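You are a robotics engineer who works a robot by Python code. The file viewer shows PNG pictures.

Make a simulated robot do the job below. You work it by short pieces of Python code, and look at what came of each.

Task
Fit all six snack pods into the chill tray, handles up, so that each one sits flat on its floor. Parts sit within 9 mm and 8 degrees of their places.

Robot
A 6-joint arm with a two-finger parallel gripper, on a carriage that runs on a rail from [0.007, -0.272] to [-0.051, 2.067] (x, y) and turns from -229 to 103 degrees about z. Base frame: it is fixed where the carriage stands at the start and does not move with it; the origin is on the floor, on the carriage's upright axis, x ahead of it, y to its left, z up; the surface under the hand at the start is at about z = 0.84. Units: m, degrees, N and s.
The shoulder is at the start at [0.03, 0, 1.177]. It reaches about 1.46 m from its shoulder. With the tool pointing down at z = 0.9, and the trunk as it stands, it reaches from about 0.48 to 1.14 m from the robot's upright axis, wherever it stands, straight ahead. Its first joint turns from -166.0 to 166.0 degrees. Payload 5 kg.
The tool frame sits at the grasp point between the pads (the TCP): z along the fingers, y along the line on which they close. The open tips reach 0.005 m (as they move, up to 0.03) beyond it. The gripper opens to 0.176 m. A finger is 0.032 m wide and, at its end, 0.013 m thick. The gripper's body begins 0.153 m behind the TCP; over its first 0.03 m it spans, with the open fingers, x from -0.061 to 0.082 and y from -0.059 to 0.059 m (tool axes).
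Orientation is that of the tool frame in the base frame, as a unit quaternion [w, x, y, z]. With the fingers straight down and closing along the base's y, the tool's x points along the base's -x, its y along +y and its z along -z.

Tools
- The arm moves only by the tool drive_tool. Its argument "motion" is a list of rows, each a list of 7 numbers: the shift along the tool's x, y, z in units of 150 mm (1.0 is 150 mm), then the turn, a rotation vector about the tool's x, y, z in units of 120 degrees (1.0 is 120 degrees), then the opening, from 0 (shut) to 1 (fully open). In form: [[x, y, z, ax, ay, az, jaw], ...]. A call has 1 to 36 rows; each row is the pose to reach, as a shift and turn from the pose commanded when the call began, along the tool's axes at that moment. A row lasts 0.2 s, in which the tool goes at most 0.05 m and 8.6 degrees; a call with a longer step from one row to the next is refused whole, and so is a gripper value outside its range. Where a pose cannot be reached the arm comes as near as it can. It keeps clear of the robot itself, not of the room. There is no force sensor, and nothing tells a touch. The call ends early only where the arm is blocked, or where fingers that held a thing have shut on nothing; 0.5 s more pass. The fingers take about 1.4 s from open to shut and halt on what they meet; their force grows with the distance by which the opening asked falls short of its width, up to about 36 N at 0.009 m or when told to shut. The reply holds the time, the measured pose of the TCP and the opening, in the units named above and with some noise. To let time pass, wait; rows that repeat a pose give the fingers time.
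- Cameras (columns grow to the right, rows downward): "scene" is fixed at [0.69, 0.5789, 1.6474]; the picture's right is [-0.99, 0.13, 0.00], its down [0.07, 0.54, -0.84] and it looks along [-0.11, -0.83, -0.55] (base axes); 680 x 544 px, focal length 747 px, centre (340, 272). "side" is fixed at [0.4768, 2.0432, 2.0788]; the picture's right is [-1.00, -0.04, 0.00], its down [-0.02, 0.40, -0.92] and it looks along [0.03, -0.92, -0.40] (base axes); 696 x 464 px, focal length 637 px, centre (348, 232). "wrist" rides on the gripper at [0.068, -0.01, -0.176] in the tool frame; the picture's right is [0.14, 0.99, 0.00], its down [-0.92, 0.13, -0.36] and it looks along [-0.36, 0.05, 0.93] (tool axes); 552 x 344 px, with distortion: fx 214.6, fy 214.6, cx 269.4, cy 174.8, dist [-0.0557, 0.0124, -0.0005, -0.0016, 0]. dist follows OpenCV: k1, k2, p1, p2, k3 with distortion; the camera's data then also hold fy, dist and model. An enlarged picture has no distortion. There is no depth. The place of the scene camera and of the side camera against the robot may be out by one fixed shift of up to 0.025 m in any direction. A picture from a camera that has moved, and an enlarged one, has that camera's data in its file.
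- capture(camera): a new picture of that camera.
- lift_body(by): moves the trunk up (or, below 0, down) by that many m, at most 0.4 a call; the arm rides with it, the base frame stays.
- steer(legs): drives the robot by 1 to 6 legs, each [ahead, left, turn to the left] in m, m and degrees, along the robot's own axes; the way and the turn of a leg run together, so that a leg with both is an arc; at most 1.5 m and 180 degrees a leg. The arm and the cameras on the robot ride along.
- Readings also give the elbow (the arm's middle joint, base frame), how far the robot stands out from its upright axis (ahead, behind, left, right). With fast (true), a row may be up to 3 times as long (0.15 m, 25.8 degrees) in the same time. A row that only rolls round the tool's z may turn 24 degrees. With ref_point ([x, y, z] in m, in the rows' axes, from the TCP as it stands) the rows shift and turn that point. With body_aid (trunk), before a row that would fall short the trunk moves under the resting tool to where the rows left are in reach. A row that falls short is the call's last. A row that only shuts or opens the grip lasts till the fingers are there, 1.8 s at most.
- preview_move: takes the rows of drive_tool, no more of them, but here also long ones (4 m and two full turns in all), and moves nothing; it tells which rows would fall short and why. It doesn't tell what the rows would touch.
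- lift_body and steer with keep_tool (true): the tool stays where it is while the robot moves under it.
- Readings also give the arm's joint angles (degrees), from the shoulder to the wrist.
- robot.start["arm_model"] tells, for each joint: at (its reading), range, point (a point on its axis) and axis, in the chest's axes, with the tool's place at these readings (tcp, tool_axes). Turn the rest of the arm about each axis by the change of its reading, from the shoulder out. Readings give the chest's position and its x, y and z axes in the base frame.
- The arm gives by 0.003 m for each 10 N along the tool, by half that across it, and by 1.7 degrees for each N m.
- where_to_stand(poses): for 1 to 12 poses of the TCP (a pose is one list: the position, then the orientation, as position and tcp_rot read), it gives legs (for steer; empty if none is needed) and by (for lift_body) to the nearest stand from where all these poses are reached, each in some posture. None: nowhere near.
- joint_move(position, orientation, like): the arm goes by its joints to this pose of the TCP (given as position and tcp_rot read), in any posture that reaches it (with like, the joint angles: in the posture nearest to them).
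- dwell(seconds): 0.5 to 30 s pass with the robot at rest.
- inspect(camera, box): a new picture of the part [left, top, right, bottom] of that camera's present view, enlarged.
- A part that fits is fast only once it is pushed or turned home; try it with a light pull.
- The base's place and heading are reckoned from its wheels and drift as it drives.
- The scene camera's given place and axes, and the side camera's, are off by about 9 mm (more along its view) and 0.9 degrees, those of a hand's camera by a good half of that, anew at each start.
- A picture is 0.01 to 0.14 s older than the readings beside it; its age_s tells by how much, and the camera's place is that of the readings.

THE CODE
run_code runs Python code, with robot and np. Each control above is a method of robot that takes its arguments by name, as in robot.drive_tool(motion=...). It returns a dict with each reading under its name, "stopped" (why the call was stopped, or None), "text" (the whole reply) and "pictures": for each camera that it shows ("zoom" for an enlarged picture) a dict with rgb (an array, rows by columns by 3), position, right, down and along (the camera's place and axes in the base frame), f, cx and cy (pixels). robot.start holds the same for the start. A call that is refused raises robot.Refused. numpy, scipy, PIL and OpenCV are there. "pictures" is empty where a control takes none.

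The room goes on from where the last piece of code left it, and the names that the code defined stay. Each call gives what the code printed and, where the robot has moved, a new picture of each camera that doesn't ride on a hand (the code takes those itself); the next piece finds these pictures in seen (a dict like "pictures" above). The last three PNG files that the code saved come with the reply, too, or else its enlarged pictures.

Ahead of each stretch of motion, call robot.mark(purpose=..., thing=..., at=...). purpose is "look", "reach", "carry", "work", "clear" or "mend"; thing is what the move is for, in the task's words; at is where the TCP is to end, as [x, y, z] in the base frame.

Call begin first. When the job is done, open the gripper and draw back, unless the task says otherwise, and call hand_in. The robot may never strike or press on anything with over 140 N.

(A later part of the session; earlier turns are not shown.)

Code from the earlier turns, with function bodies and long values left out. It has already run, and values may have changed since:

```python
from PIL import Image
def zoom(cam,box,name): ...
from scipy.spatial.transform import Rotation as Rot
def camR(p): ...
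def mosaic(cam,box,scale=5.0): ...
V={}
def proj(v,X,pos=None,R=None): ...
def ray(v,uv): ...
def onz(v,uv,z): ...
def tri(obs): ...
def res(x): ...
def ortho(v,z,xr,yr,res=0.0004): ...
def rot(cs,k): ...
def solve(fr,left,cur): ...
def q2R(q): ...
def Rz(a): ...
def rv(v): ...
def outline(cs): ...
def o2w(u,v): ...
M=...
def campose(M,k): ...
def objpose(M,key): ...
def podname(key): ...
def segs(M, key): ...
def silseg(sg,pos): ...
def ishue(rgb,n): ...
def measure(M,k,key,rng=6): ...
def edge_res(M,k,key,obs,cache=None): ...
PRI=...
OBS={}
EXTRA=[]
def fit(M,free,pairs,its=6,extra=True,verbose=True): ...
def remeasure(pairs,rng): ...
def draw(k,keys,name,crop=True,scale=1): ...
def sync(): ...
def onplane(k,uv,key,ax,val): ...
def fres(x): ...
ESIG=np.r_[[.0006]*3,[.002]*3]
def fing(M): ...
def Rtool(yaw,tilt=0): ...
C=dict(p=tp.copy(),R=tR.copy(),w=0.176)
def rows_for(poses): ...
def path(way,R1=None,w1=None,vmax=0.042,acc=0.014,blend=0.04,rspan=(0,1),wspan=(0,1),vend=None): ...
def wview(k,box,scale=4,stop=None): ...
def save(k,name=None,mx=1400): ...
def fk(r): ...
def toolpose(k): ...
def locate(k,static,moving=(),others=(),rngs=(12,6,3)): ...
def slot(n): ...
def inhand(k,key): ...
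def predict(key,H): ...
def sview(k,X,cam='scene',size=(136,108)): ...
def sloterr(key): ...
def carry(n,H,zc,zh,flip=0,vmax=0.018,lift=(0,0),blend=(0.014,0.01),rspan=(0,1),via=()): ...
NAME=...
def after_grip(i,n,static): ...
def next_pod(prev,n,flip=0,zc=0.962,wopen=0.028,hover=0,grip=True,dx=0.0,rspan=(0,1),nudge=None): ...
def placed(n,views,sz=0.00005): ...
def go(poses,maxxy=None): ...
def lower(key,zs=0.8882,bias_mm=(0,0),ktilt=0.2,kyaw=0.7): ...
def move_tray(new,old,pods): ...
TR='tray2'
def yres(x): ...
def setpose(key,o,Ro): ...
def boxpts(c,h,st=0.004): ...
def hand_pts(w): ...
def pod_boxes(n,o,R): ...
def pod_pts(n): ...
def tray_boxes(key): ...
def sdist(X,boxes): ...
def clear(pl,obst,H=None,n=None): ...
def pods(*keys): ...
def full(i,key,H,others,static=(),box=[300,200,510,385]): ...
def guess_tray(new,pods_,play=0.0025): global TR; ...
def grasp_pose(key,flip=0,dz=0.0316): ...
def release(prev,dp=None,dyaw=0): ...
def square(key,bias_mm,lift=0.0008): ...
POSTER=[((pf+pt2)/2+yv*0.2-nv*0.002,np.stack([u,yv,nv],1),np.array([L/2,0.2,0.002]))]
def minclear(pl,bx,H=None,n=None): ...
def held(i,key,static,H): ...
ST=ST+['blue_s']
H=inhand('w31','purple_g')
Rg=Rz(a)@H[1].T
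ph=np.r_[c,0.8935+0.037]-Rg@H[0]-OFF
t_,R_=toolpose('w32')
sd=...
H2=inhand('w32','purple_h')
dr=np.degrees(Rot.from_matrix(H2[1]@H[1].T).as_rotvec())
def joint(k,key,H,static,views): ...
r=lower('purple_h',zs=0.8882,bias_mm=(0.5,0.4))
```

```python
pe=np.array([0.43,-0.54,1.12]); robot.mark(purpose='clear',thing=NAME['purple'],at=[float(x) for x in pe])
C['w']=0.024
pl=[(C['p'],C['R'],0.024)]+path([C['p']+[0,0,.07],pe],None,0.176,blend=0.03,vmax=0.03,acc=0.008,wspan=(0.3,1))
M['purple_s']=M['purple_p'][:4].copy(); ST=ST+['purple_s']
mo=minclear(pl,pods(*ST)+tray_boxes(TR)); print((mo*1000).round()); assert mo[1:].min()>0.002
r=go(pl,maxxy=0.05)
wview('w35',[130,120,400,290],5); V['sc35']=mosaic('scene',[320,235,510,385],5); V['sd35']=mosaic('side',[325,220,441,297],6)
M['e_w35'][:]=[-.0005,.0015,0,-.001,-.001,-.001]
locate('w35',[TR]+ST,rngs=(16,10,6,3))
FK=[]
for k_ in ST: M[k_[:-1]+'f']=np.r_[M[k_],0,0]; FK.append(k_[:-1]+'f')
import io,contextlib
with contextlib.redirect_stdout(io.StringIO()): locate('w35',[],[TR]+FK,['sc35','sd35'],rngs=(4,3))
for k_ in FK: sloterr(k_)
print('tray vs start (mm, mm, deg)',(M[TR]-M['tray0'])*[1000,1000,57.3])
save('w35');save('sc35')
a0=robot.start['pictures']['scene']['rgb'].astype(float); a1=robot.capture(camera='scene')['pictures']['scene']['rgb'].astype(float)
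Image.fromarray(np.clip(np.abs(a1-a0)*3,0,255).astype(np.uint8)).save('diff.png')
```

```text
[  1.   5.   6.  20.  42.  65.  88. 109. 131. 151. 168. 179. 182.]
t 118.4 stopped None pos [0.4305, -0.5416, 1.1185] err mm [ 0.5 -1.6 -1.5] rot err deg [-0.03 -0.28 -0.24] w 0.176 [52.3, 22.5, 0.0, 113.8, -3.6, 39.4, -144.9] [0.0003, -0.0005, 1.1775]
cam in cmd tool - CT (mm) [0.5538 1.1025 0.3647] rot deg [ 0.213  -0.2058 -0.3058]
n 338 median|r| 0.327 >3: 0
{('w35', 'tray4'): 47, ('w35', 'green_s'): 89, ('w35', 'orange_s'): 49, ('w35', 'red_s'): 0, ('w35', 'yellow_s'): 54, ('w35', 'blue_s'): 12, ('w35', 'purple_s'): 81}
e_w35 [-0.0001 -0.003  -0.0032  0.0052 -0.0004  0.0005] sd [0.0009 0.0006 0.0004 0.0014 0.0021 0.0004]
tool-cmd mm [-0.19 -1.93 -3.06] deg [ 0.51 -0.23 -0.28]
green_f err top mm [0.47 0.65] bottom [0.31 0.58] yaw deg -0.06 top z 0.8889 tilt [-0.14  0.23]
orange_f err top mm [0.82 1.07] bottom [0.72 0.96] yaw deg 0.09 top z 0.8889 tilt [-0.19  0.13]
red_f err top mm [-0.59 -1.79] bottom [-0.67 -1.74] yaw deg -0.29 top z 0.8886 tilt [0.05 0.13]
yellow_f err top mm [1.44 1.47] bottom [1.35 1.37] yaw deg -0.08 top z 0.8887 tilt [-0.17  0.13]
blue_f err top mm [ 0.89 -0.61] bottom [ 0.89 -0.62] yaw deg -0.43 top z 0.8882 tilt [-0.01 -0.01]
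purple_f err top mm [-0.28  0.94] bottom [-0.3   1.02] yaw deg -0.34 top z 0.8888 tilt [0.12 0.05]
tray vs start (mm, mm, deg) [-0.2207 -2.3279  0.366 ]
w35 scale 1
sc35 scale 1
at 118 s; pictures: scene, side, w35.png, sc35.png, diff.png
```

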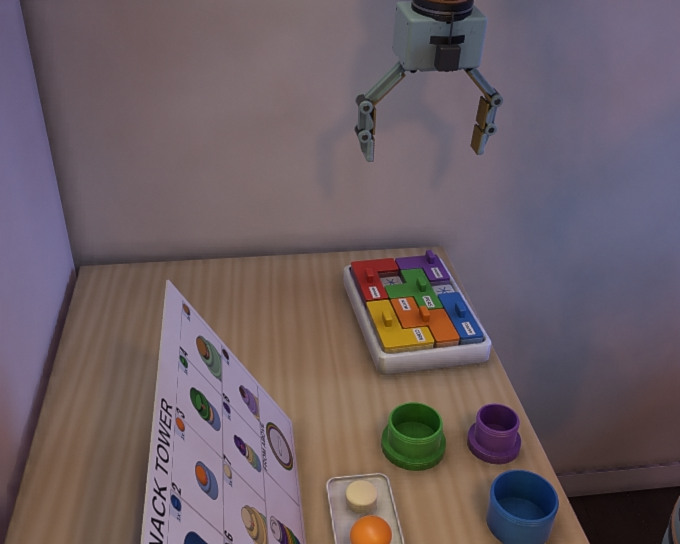

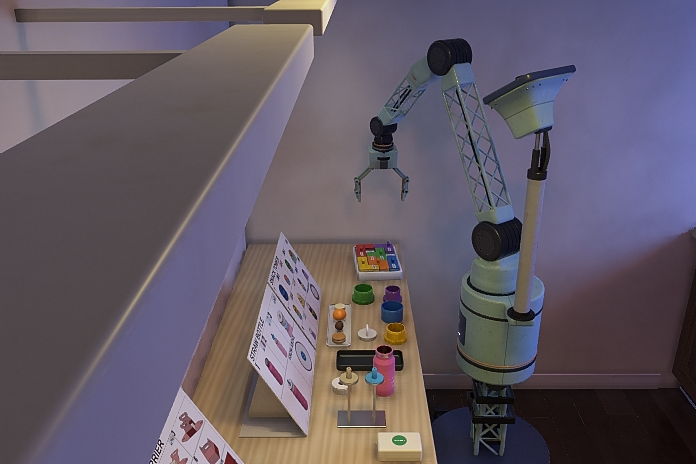

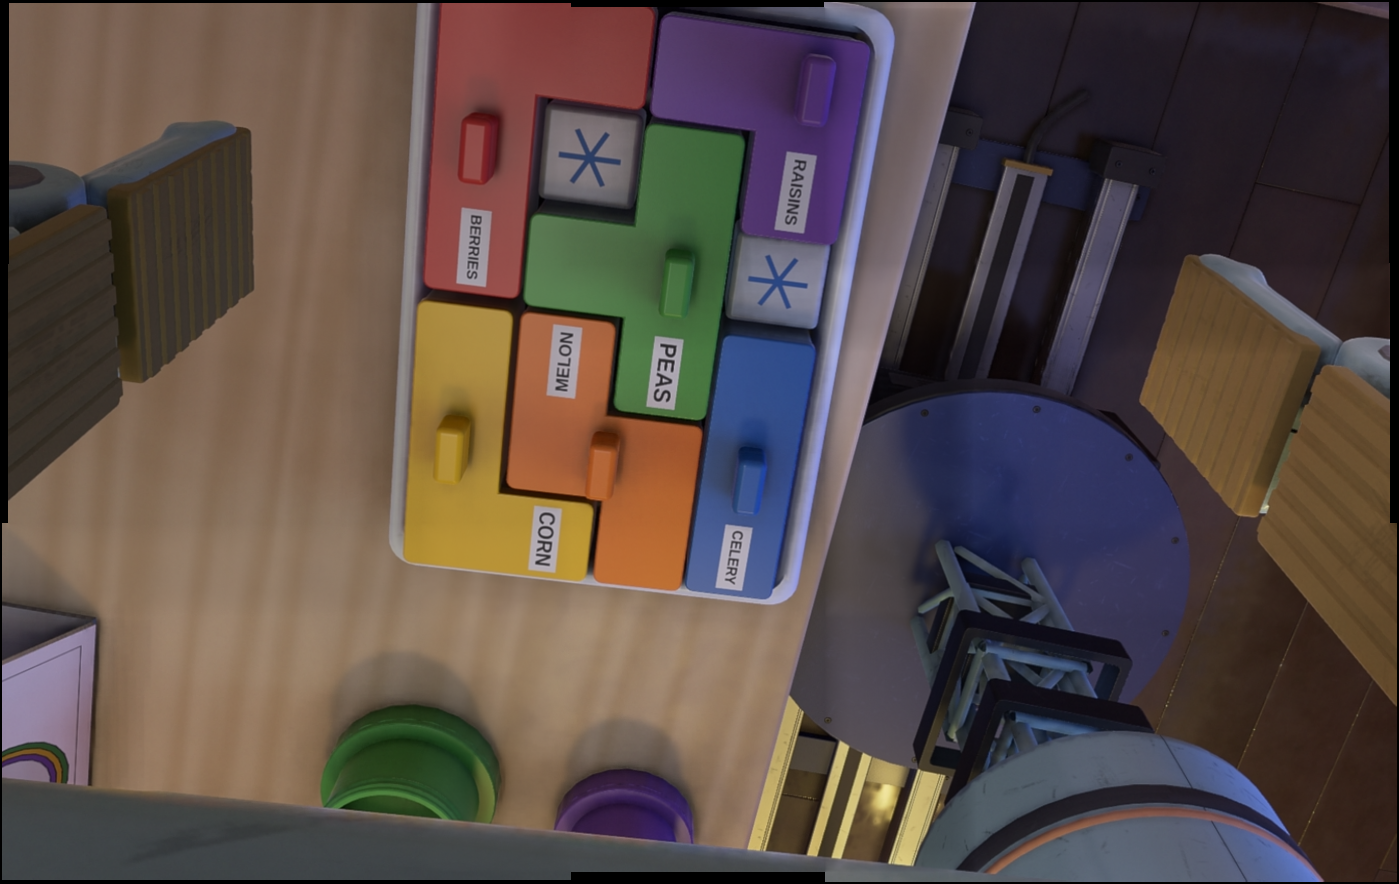

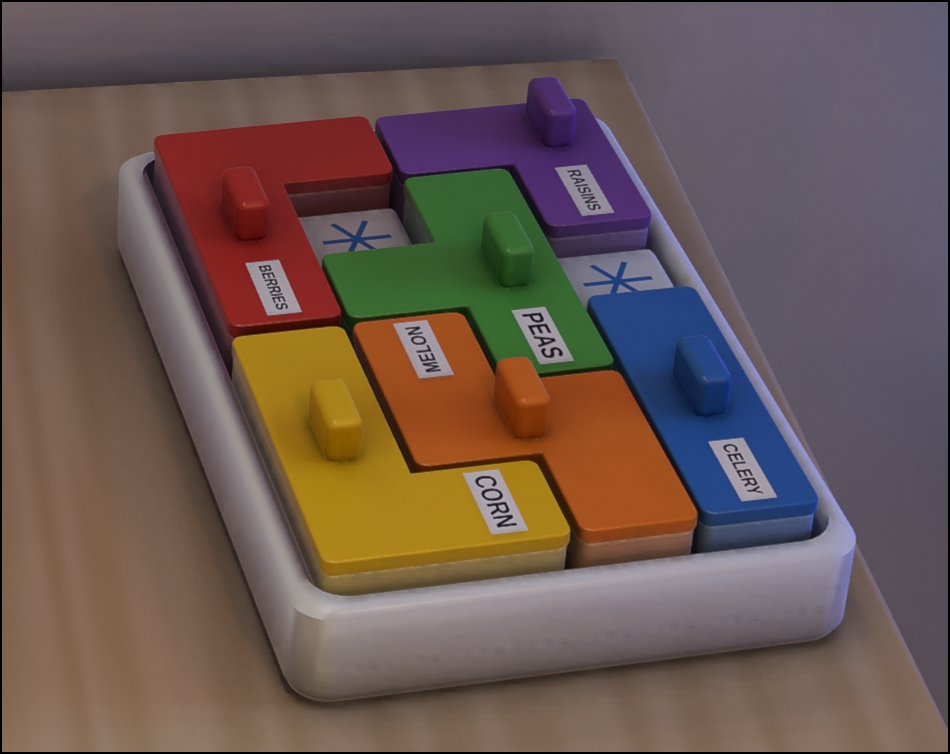

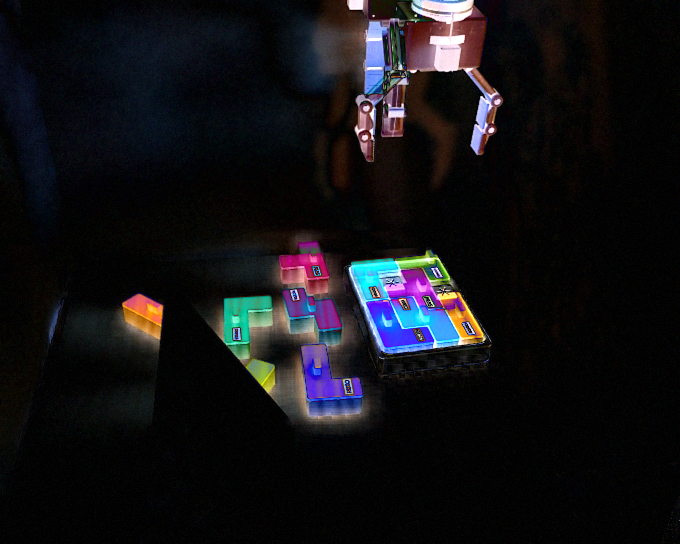

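Request:
hand_in()

```text
Handed in.
```

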